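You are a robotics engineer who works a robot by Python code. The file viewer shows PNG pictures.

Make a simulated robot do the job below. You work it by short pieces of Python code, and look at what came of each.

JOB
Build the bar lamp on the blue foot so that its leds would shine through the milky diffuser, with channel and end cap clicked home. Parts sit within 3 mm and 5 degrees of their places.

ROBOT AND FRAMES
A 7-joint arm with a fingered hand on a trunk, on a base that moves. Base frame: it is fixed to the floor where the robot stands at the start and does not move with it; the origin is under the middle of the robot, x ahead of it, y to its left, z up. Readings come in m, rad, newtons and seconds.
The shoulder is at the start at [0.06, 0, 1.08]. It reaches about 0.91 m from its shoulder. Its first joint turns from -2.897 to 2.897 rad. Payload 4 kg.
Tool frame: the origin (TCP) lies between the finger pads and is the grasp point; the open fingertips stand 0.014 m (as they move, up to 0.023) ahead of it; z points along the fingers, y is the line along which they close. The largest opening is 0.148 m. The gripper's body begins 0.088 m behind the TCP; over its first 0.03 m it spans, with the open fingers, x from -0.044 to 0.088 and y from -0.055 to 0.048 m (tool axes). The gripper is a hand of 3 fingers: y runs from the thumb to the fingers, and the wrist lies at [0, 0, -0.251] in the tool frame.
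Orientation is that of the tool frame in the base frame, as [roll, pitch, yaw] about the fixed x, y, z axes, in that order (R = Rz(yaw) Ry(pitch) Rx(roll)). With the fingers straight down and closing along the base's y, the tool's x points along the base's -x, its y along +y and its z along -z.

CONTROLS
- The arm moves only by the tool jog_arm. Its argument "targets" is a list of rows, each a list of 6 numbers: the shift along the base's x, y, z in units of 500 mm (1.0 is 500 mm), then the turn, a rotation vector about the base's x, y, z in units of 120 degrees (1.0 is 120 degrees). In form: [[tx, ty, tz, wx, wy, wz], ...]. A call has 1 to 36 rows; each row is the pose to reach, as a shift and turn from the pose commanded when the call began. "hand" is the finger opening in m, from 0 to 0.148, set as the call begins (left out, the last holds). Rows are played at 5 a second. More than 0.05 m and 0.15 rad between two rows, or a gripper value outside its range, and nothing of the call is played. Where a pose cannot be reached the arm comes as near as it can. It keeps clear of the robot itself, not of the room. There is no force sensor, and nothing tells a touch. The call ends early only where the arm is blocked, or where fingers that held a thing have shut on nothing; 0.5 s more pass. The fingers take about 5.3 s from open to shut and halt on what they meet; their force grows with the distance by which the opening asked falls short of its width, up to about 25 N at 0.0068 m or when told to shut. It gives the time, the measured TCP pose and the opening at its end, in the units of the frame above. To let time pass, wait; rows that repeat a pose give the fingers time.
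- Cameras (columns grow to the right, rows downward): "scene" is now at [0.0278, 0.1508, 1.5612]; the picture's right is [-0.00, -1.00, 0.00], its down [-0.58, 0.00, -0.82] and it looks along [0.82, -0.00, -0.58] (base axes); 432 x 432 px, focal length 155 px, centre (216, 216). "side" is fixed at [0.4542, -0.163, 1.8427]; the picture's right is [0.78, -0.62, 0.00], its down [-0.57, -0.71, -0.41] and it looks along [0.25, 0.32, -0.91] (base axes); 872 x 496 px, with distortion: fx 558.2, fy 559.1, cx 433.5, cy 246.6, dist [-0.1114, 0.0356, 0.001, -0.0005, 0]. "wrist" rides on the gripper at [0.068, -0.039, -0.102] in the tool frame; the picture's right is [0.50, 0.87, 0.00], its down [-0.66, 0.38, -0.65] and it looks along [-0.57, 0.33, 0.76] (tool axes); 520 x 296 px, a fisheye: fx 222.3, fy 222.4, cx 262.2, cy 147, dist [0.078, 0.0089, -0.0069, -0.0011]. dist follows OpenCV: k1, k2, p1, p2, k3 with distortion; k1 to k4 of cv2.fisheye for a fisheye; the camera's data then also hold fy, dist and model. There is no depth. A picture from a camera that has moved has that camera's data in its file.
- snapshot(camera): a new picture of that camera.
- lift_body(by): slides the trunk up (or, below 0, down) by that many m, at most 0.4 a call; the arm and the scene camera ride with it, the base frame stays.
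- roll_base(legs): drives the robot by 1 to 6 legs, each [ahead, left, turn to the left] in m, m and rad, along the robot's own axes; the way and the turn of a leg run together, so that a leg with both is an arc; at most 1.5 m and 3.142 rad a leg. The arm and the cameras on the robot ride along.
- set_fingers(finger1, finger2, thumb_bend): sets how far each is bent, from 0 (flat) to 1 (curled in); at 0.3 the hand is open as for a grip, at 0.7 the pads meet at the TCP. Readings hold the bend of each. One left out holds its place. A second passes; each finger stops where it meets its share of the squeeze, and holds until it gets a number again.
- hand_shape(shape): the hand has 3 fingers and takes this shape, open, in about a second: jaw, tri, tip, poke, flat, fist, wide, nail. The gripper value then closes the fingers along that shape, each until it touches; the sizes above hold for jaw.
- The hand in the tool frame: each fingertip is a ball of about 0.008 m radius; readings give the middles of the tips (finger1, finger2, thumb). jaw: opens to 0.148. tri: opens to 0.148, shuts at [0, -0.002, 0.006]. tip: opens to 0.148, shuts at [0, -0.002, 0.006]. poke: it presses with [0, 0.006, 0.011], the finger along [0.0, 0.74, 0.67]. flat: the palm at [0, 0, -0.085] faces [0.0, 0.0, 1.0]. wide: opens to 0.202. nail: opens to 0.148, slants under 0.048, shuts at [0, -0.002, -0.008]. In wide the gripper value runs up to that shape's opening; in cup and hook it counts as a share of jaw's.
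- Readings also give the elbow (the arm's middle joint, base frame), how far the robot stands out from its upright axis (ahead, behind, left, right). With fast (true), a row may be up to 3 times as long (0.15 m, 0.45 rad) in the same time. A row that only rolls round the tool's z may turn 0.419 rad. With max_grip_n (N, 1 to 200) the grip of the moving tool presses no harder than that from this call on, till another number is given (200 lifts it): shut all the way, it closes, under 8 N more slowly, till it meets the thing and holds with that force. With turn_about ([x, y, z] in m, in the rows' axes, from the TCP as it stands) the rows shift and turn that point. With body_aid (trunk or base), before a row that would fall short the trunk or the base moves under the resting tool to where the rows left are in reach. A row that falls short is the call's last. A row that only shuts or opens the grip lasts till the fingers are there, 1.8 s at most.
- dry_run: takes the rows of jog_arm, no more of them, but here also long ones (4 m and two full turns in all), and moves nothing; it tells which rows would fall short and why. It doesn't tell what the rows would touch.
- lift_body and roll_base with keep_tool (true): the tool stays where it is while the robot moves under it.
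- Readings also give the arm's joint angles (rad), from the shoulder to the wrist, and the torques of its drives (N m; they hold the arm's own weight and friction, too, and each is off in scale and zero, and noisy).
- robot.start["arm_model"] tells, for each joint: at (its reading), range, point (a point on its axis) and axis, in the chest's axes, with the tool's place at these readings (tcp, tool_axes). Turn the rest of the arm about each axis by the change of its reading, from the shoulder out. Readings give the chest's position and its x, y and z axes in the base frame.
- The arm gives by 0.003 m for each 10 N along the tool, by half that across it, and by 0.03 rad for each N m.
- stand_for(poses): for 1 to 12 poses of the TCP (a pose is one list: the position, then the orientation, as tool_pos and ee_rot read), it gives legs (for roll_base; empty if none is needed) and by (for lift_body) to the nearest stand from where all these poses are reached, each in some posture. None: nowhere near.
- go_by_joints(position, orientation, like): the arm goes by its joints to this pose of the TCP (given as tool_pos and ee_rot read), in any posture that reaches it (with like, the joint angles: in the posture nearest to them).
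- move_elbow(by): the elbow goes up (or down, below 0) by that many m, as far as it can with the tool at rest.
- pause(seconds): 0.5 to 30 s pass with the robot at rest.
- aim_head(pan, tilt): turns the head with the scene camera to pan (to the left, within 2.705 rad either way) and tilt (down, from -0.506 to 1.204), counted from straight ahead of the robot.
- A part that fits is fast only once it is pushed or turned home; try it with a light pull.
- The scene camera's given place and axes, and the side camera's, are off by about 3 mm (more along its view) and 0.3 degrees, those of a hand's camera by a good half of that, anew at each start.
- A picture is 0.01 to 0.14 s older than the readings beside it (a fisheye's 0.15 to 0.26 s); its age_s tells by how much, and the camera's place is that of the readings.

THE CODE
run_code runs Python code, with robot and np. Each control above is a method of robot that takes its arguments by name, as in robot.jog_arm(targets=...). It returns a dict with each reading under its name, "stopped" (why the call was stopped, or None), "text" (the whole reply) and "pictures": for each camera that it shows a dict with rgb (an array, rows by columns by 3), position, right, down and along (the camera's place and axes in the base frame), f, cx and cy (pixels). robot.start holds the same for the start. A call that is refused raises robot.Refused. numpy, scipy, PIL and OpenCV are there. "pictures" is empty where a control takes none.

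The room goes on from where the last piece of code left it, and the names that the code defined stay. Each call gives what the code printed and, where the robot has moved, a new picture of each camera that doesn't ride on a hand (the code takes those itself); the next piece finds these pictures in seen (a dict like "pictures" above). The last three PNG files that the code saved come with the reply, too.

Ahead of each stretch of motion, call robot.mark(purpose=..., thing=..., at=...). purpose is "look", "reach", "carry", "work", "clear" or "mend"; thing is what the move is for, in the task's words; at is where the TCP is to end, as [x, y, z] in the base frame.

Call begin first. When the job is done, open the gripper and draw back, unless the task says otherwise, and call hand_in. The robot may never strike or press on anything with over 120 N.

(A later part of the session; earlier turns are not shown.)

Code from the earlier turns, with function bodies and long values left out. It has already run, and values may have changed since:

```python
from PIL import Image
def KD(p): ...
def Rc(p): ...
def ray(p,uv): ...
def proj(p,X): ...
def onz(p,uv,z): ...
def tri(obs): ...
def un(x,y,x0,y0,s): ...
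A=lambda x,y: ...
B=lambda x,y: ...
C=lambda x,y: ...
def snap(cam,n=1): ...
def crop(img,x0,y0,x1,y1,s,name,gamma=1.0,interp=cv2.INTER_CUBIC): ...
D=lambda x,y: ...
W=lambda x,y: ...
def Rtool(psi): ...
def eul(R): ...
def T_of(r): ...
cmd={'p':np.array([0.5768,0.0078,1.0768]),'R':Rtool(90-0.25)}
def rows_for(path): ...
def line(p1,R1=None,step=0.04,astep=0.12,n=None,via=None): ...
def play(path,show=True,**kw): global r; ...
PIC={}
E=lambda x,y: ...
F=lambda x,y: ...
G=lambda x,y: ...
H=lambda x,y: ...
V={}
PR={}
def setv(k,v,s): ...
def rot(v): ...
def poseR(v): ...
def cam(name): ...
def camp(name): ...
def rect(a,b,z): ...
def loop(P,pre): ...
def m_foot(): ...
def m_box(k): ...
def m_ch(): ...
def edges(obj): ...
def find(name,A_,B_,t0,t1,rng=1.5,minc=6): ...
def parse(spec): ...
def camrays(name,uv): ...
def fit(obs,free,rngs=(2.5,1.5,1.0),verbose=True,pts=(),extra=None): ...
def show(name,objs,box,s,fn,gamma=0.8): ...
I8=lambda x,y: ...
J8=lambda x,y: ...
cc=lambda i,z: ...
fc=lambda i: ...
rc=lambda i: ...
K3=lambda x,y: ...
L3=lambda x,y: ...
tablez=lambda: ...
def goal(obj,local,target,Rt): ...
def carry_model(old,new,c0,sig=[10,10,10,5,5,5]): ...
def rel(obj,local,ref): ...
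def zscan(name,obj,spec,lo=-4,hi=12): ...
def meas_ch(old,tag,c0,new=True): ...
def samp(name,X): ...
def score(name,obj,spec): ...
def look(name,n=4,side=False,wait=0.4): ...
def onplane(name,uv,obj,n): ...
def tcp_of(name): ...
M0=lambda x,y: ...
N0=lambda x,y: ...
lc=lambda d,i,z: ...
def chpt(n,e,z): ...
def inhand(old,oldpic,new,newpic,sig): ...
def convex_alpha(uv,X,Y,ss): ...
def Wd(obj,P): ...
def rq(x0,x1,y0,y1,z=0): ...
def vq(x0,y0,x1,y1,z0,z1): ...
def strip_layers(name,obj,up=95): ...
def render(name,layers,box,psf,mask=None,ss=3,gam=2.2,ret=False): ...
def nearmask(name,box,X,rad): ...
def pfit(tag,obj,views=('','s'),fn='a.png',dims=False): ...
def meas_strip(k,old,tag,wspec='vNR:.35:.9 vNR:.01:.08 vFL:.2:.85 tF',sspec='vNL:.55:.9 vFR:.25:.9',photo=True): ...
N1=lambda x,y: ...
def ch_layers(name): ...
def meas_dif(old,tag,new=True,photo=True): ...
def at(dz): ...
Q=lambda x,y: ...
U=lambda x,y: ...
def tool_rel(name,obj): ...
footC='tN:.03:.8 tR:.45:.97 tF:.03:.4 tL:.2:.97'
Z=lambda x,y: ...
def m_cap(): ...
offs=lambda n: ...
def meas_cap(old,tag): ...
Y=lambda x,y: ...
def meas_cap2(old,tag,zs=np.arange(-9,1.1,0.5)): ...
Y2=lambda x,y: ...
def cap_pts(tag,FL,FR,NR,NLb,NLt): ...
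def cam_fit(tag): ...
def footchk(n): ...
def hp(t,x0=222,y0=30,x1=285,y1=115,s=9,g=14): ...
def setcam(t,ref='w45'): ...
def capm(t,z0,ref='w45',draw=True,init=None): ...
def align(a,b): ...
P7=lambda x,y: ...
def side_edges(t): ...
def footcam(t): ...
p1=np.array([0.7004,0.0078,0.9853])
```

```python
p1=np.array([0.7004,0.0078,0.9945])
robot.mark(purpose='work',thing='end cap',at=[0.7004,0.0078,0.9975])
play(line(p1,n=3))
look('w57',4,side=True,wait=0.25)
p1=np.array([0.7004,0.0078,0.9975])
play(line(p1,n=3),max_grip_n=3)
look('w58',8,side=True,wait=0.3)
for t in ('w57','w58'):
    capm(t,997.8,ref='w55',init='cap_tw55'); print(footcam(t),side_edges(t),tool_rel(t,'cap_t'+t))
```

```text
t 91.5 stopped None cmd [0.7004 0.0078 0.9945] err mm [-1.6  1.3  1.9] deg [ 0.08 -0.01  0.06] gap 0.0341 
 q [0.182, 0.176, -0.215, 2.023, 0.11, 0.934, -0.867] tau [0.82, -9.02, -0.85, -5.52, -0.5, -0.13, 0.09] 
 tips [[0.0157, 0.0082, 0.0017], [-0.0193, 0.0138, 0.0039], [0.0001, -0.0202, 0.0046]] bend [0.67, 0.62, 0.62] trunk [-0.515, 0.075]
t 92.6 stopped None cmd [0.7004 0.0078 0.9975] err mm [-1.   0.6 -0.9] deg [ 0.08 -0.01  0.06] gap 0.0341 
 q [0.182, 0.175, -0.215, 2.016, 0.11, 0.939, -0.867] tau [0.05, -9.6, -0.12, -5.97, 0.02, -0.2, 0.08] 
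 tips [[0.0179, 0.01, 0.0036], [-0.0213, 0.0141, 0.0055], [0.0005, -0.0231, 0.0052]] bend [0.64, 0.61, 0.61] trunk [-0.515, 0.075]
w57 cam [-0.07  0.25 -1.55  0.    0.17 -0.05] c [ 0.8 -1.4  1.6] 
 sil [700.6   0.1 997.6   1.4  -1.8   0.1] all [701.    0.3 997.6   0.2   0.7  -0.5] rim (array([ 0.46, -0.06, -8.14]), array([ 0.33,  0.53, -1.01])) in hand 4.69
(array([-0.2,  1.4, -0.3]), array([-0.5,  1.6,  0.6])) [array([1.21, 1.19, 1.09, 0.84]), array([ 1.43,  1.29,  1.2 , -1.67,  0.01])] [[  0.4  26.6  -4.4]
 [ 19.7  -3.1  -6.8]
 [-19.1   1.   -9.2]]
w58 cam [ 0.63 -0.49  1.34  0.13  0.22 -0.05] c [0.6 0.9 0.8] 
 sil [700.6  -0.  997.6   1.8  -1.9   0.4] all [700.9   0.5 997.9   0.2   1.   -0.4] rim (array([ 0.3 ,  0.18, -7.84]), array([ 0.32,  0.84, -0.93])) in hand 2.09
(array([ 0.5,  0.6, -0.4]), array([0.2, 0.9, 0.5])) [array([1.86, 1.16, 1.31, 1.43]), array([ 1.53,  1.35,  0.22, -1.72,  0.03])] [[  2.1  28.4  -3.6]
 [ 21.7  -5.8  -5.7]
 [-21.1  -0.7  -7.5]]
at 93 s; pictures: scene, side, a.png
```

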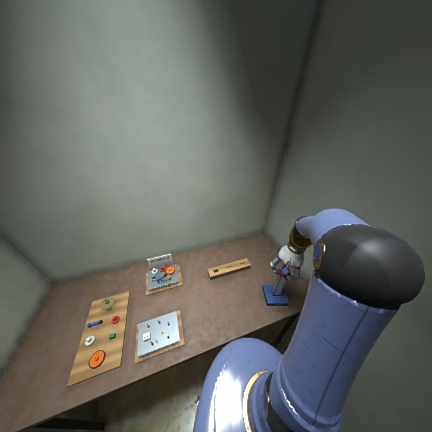

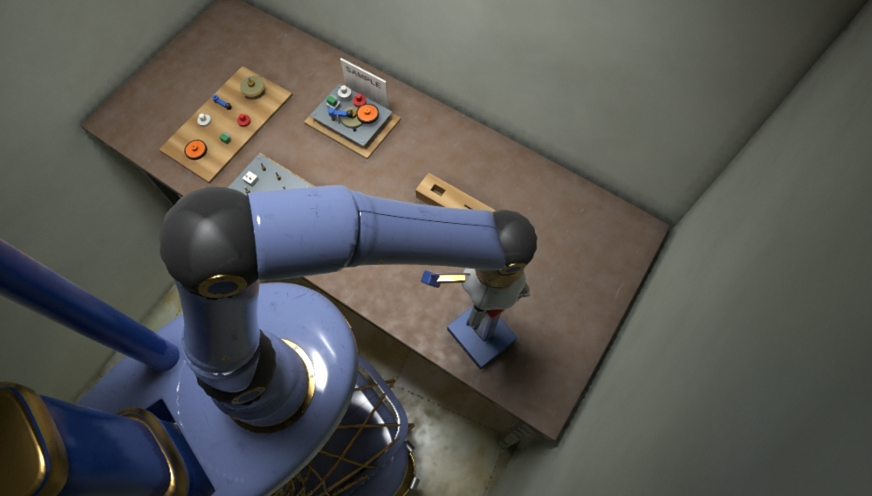

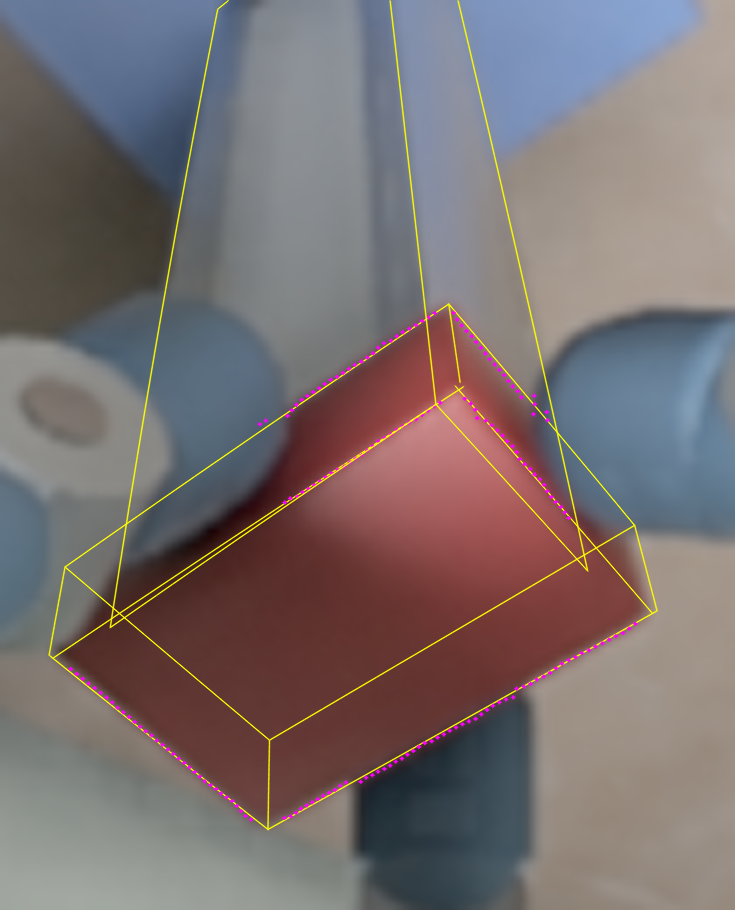

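```python
p1=np.array([0.7004,0.0078,1.0005])
robot.mark(purpose='work',thing='end cap',at=p1.tolist())
play(line(p1,n=2))
look('w59',8,side=True,wait=0.3)
for t in ('w59',):
    capm(t,998.8,ref='w55',init='cap_tw58'); print(footcam(t),side_edges(t),tool_rel(t,'cap_t'+t))
Image.fromarray(np.hstack([crop(PIC[t]['avg'],190,0,320,190,4,None,0.8) for t in ('w57','w58','w59')])).save('b.png')
```

```text
t 93.3 stopped None cmd [0.7004 0.0078 1.0005] err mm [-0.1  0.9  0. ] deg [ 0.08 -0.01 -0.05] gap 0.034 
 q [0.182, 0.169, -0.215, 2.012, 0.108, 0.948, -0.866] tau [-0.18, -10.59, -0.12, -6.52, 0.03, 0.08, 0.08] 
 tips [[0.0179, 0.01, 0.0036], [-0.0213, 0.0141, 0.0055], [0.0005, -0.0231, 0.0052]] bend [0.64, 0.61, 0.61] trunk [-0.515, 0.075]
w59 cam [ 0.62 -0.4   2.9   0.15  0.16 -0.06] c [ 1.  -0.9  1.6] 
 sil [700.7  -0.3 997.3   1.7  -2.    0.2] all [701.4   0.1 997.1  -0.7   0.9  -0.4] rim (array([ 0.81, -0.45, -8.62]), array([-0.55,  0.72, -0.94])) in hand -0.24
(array([ 0.5,  0.7, -1.9]), array([ 0.3,  0.9, -1.1])) [array([2.08, 1.22, 1.04, 1.02]), array([ 1.69,  1.51,  2.  , -1.81, -0.01])] [[  1.5  29.   -0.8]
 [ 21.1  -5.2  -3.5]
 [-21.7  -0.1  -5.1]]
at 93 s; pictures: scene, side, a.png, b.png
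```

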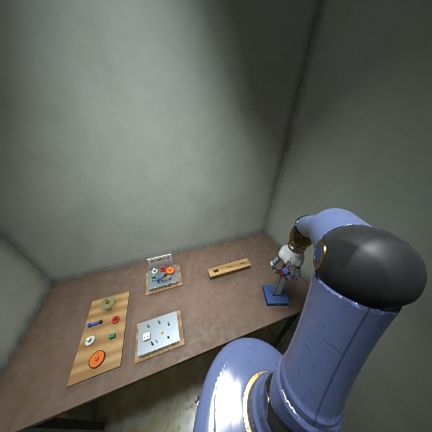

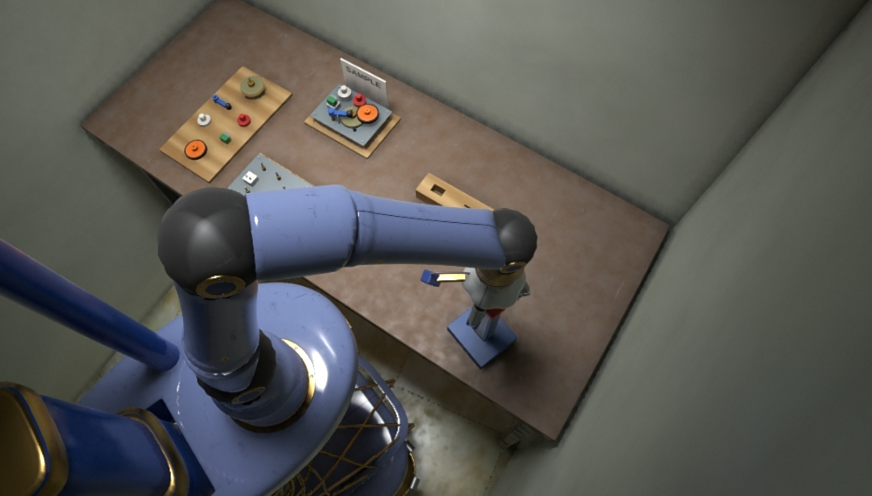

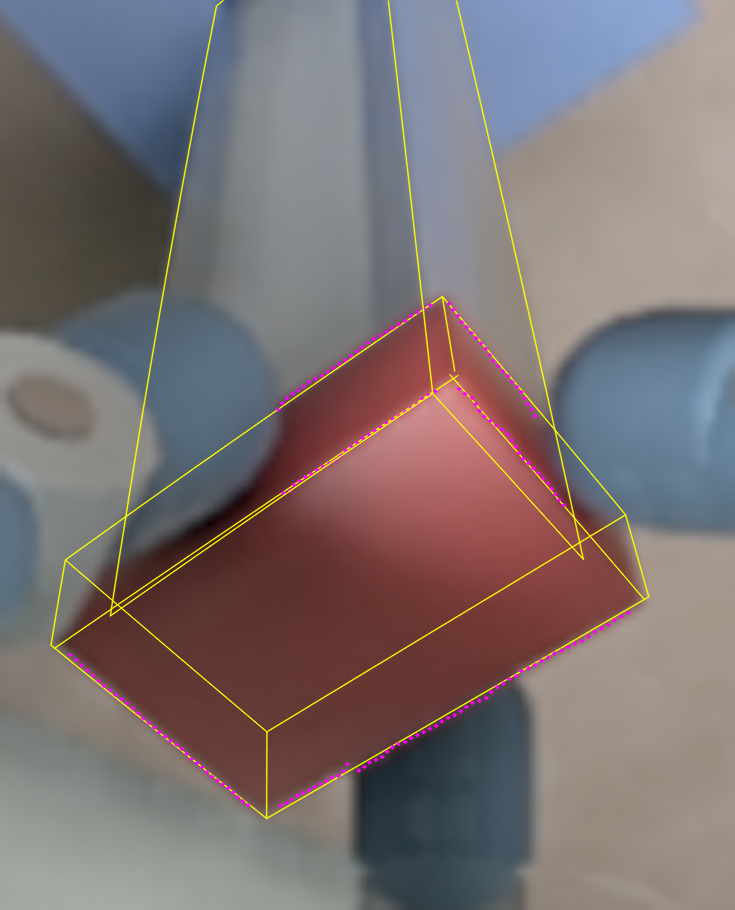

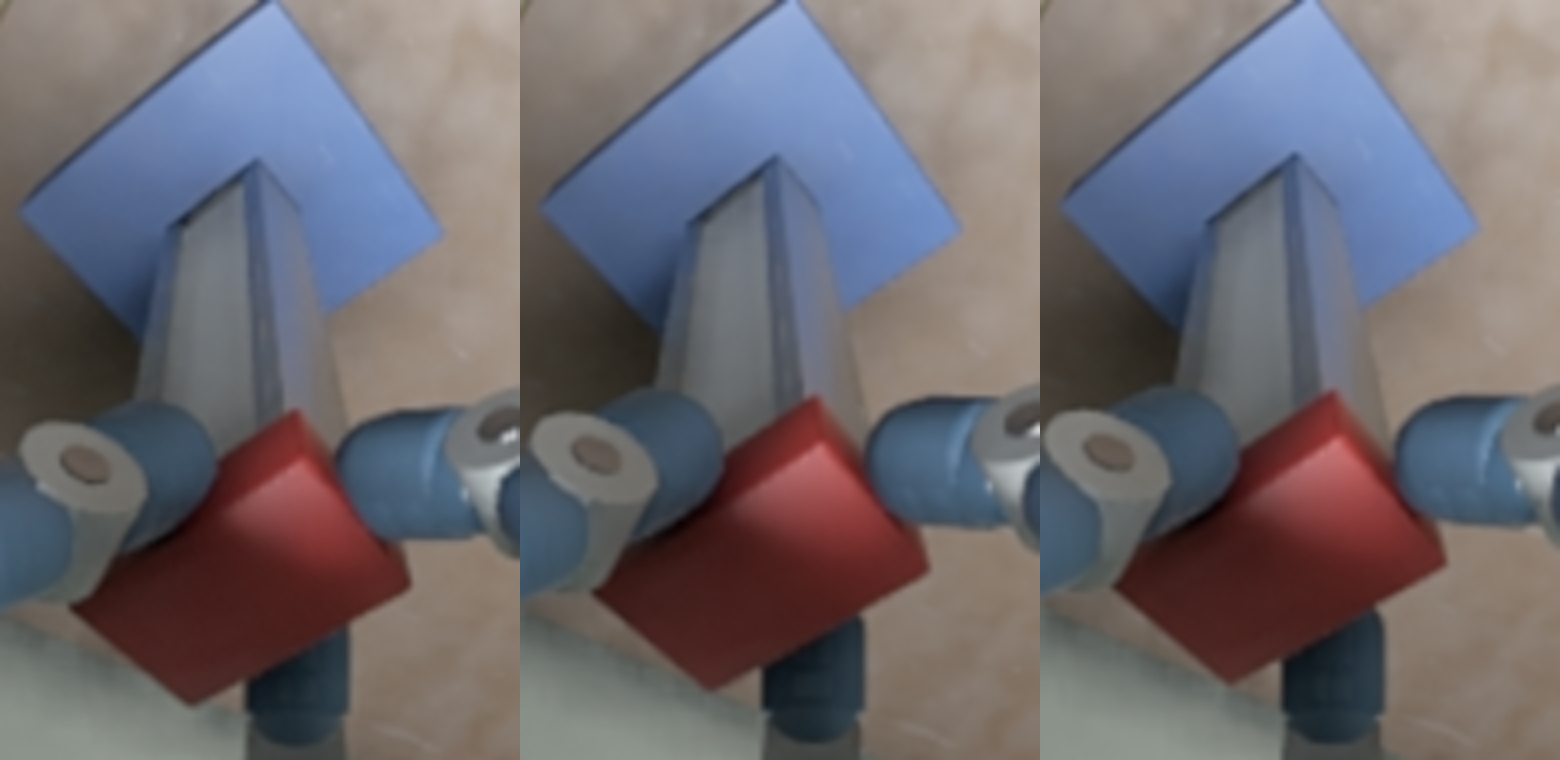

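```python
p1=np.array([0.7004,0.0078,1.003])
robot.mark(purpose='work',thing='end cap',at=p1.tolist())
play(line(p1,n=2),max_grip_n=6)
look('w60',8,side=True,wait=0.3)
for t in ('w60',):
    capm(t,998.3,ref='w55',init='cap_tw58'); print(footcam(t),side_edges(t),tool_rel(t,'cap_t'+t))
footchk('w60s')
Image.fromarray(np.hstack([crop(PIC[t]['avg'],190,0,320,190,4,None,0.8) for t in ('w58','w59','w60')])).save('b.png')
```

```text
t 94.0 stopped None cmd [0.7004 0.0078 1.003 ] err mm [-0.1  0.8 -1.7] deg [0.08 0.11 0.01] gap 0.0315 
 q [0.182, 0.168, -0.216, 2.011, 0.106, 0.953, -0.866] tau [-0.01, -11.37, -0.05, -7.66, 0.07, -0.14, 0.06] 
 tips [[0.0164, 0.0098, 0.0035], [-0.0205, 0.014, 0.0051], [0.0, -0.022, 0.0061]] bend [0.64, 0.62, 0.62] trunk [-0.515, 0.075]
w60 cam [ 0.46 -1.1   5.03  0.23  0.2  -0.07] c [ 0.3 -0.4  1.3] 
 sil [700.6  -0.4 997.3   1.7  -2.    0.2] all [701.1   0.1 997.4  -0.2   1.1  -0.4] rim (array([ 0.44, -0.37, -8.33]), array([-0.08,  0.91, -0.92])) in hand -2.08
(array([ 0.3,  0. , -2.2]), array([ 0.1,  0.2, -1.3])) [array([2.36, 1.11, 0.94, 1.25]), array([ 1.59,  1.23,  0.99, -1.65,  0.02])] [[  2.1  26.8   0.9]
 [ 20.8  -5.2  -1.1]
 [-20.3  -0.8  -4.2]]
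foot_x [700.37  -0.05 822.29  -0.    -0.     0.1 ] +- [0.18 0.19 0.   0.   0.   0.33]
at 94 s; pictures: scene, side, a.png, b.png
```

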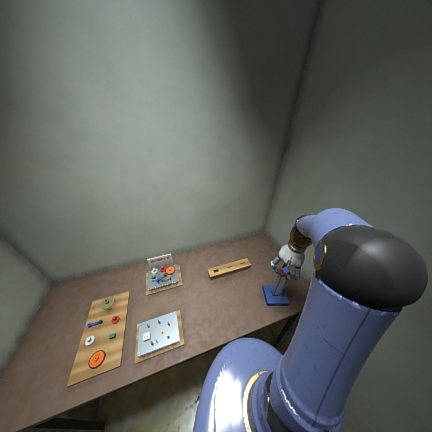

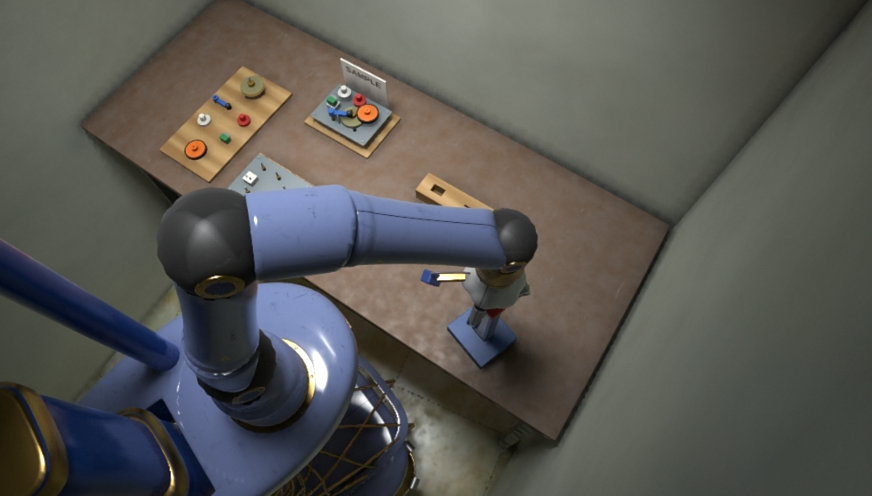

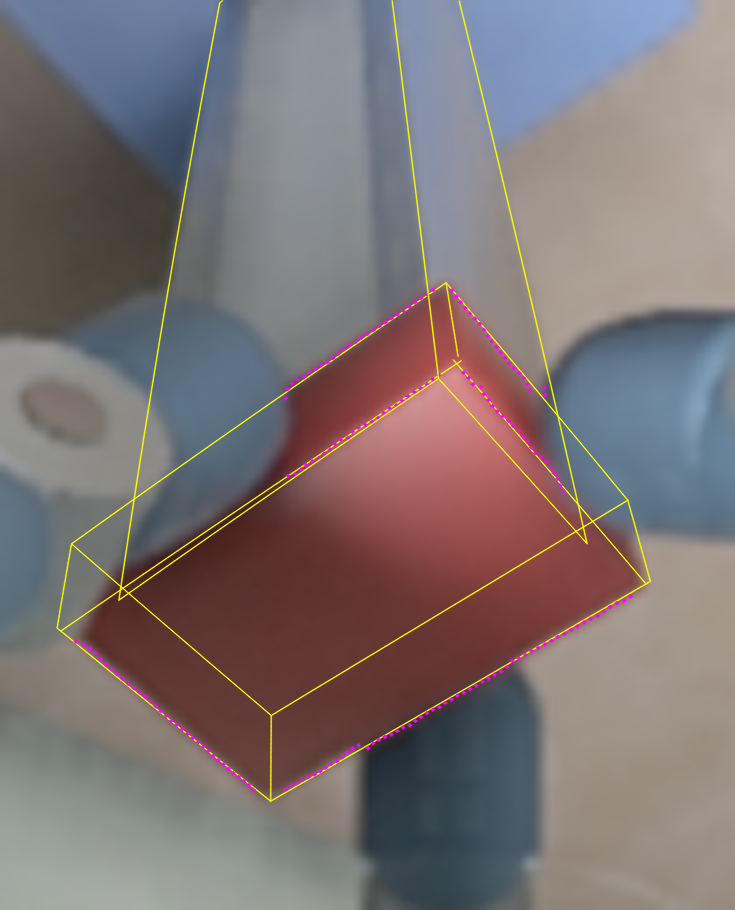

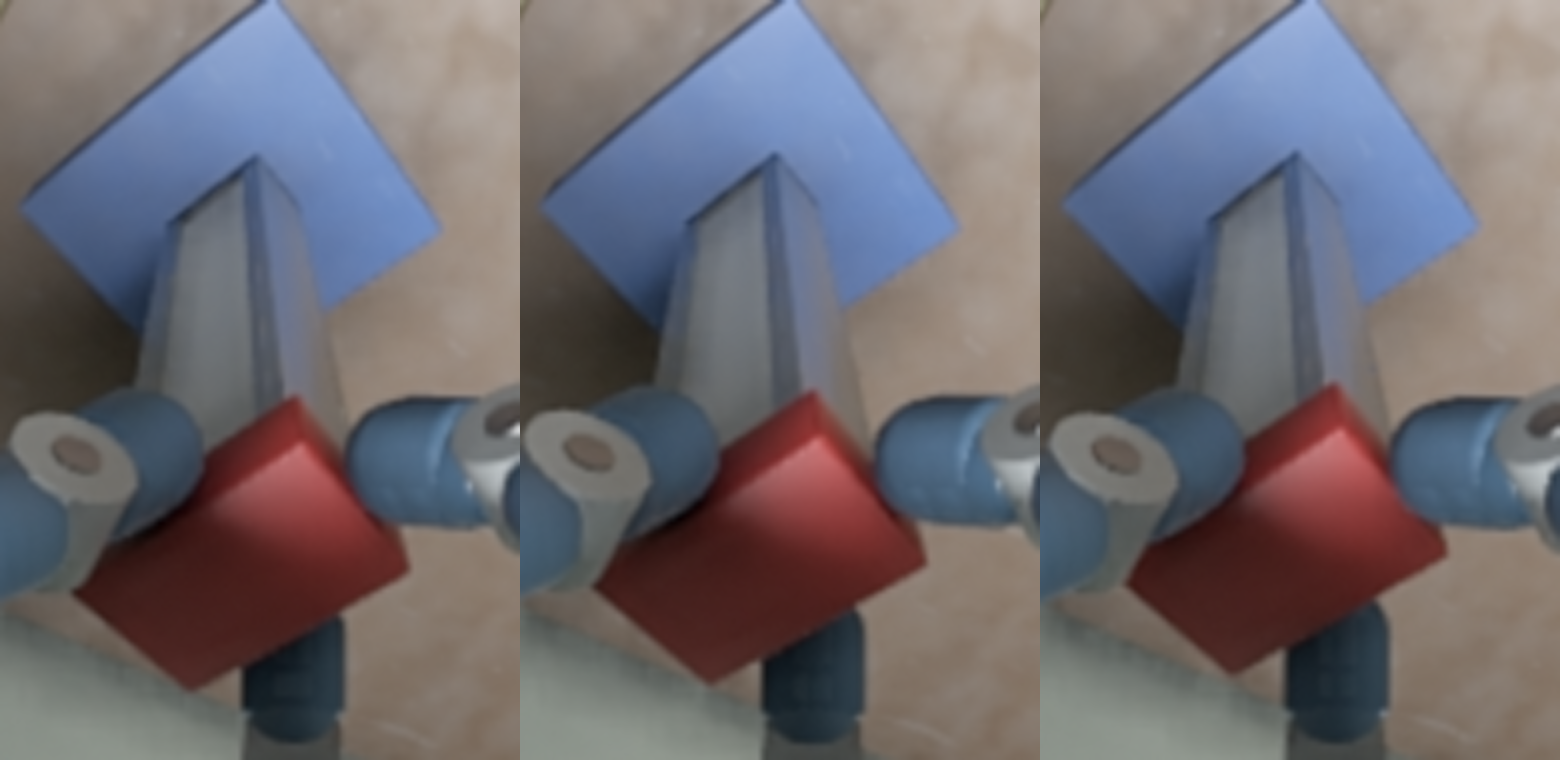

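```python
p0=cmd['p'].copy(); R0=cmd['R'].copy()
p1=np.array([0.635,0.05,1.10])
path=[(p0+[0,0,0.0003],R0),(p0+[0,0,0.0008],R0),(p0+[0,0,0.004],R0)]+line(p1,step=0.03,via=[p0+[0,0,0.08]])
print(robot.dry_run(targets=rows_for(path))['text'][:300])
robot.mark(purpose='clear',thing='end cap',at=p1.tolist())
play(path,hand=0.075)
look('w61',8,side=True,wait=0.4)
crop(PIC['w61']['avg'],160,40,360,240,5,'a.png',0.7)
crop(PIC['w61s']['avg'],420,260,560,380,8,'b.png',0.7)
footchk('w61s')
```

```text
every row is in reach
fingertips at the last pose, as now bent (base frame): [[0.637, 0.07, 1.097], [0.655, 0.038, 1.096], [0.615, 0.042, 1.093]]
t 97.5 stopped None cmd [0.635 0.05  1.1  ] err mm [-0.6  0.8 -1.3] deg [-0.11 -0.16  0.  ] gap 0.0746 
 q [0.134, -0.159, -0.171, 2.053, 0.023, 1.22, -0.721] tau [0.16, -4.8, 0.16, -6.37, 0.09, 0.18, 0.04] 
 tips [[0.039, 0.0237, 0.0061], [-0.039, 0.0216, 0.0065], [-0.0005, -0.0458, 0.0059]] bend [0.5, 0.5, 0.5] trunk [-0.515, 0.075]
foot_x [700.19   0.12 822.29  -0.    -0.     0.15] +- [0.18 0.18 0.   0.   0.   0.32]
at 97 s; pictures: scene, side, a.png, b.png
```

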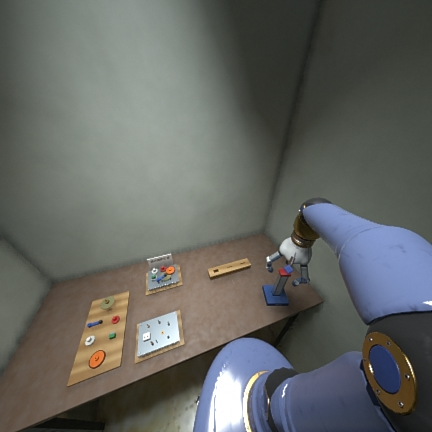

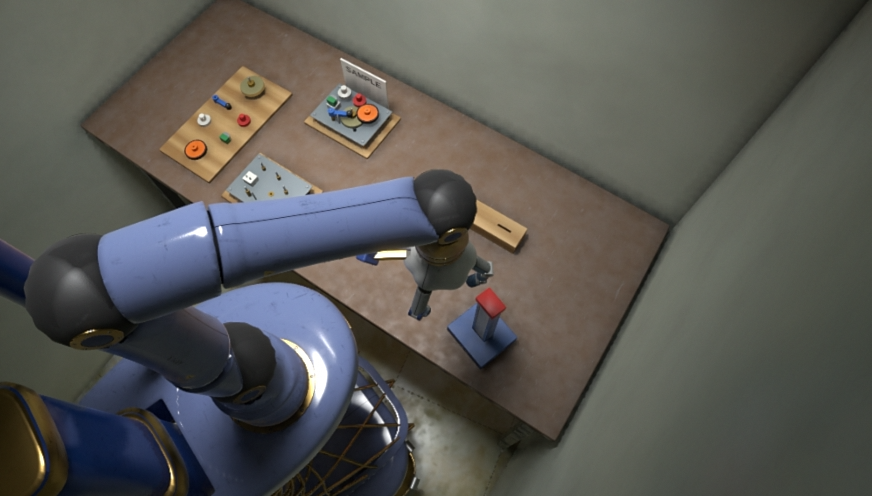

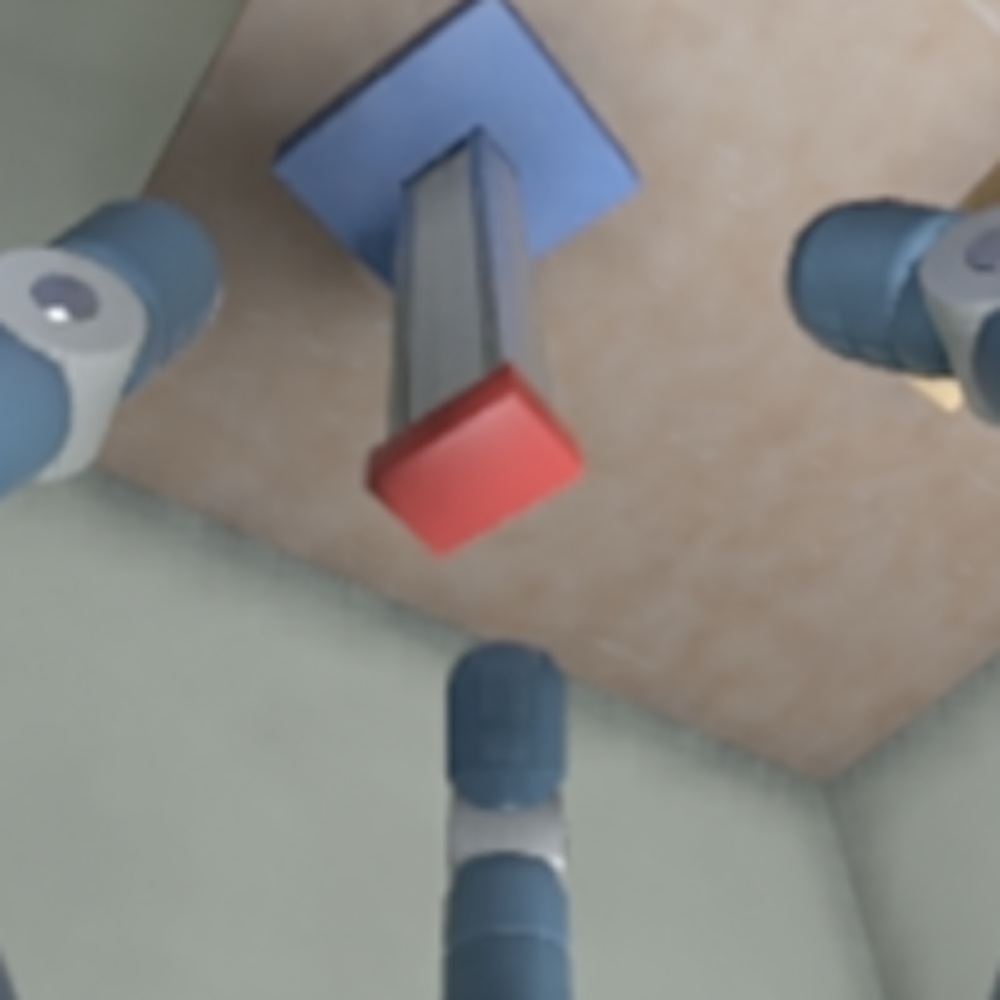

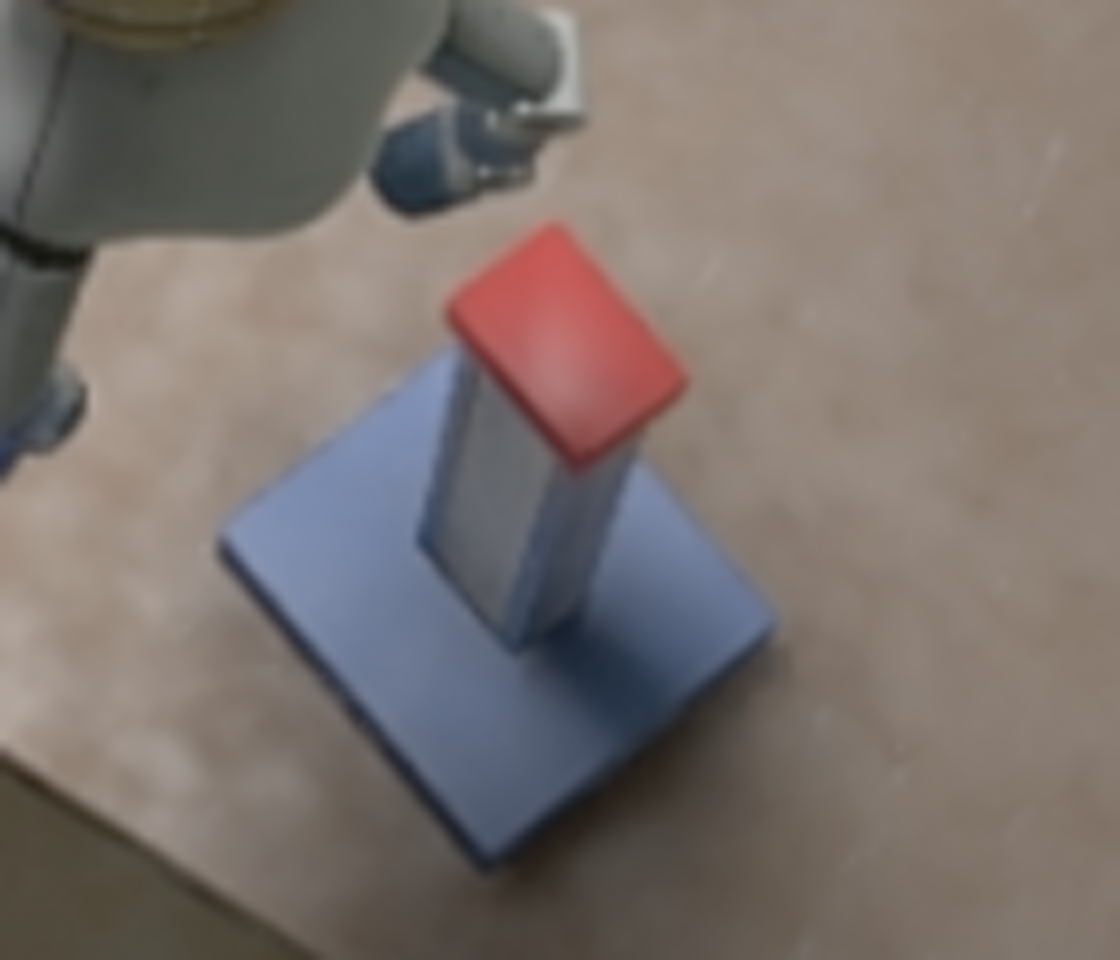

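```python
cam('w61')
fit([('w61','foot',footC),('w61','ch_F','vNR:.15:.9 vNL:.15:.9 vFL:.15:.9 bN')],['c_w61'],rngs=(2,1.2),verbose=0); print(offs('w61'))
setv('cap_end',[700.5,0.3,997,0,0,0],[5,5,8,6,6,5])
fit([('w61','cap_end','tF tR bN bL tN tL'),('w61s','cap_end','tF tL tR bN')],['cap_end'],rngs=(2,1.2),verbose=2)
print(rel('cap_end',[0,0,0],'ch_F'))
show('w61',[('cap_end',''),('ch_F','vNR vNL vFL bN bL')],(205,35,295,160),7,'a.png',0.7)
```

```text
[ 2.0194 -0.3435 -2.3103]
cap_end [700.5    0.38 997.39  -0.48  -0.69  -1.15] +- [0.15 0.11 0.24 0.51 0.53 0.42]

  w61 cap_end: tF +0.03/0.18  tR +0.02/0.07  bN -0.15/0.16  bL +0.50/0.09  tN -0.00/0.09  tL -0.01/0.15  
  w61s cap_end: tF -0.06/0.08  tL -0.13/0.07  tR +0.71/0.88  bN +0.31/0.13  
(array([ 0.03, -0.06,  3.67]), array([-0.35, -0.89, -1.68]))
at 97 s; pictures: a.png
```

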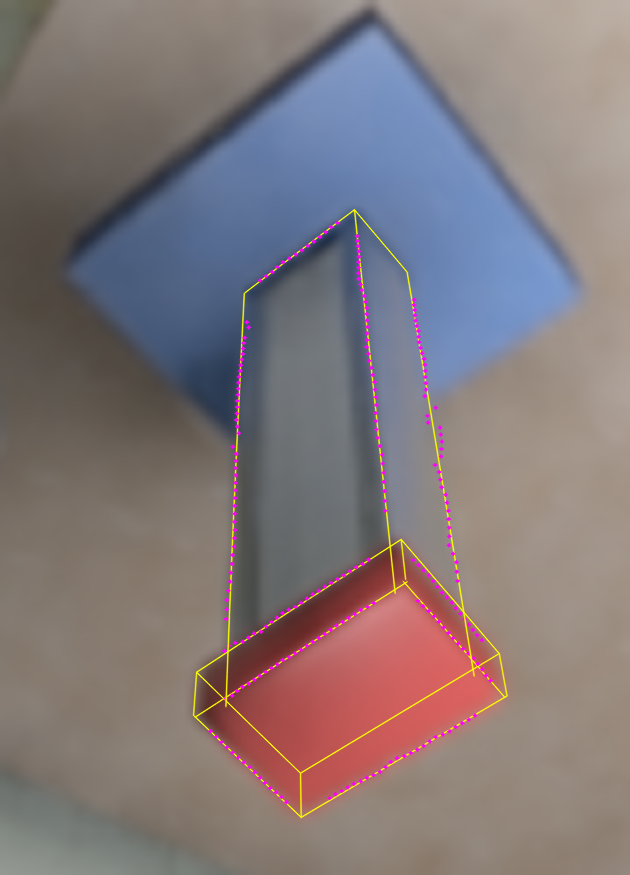

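Request:
hand_in()

```text
Handed in.
```

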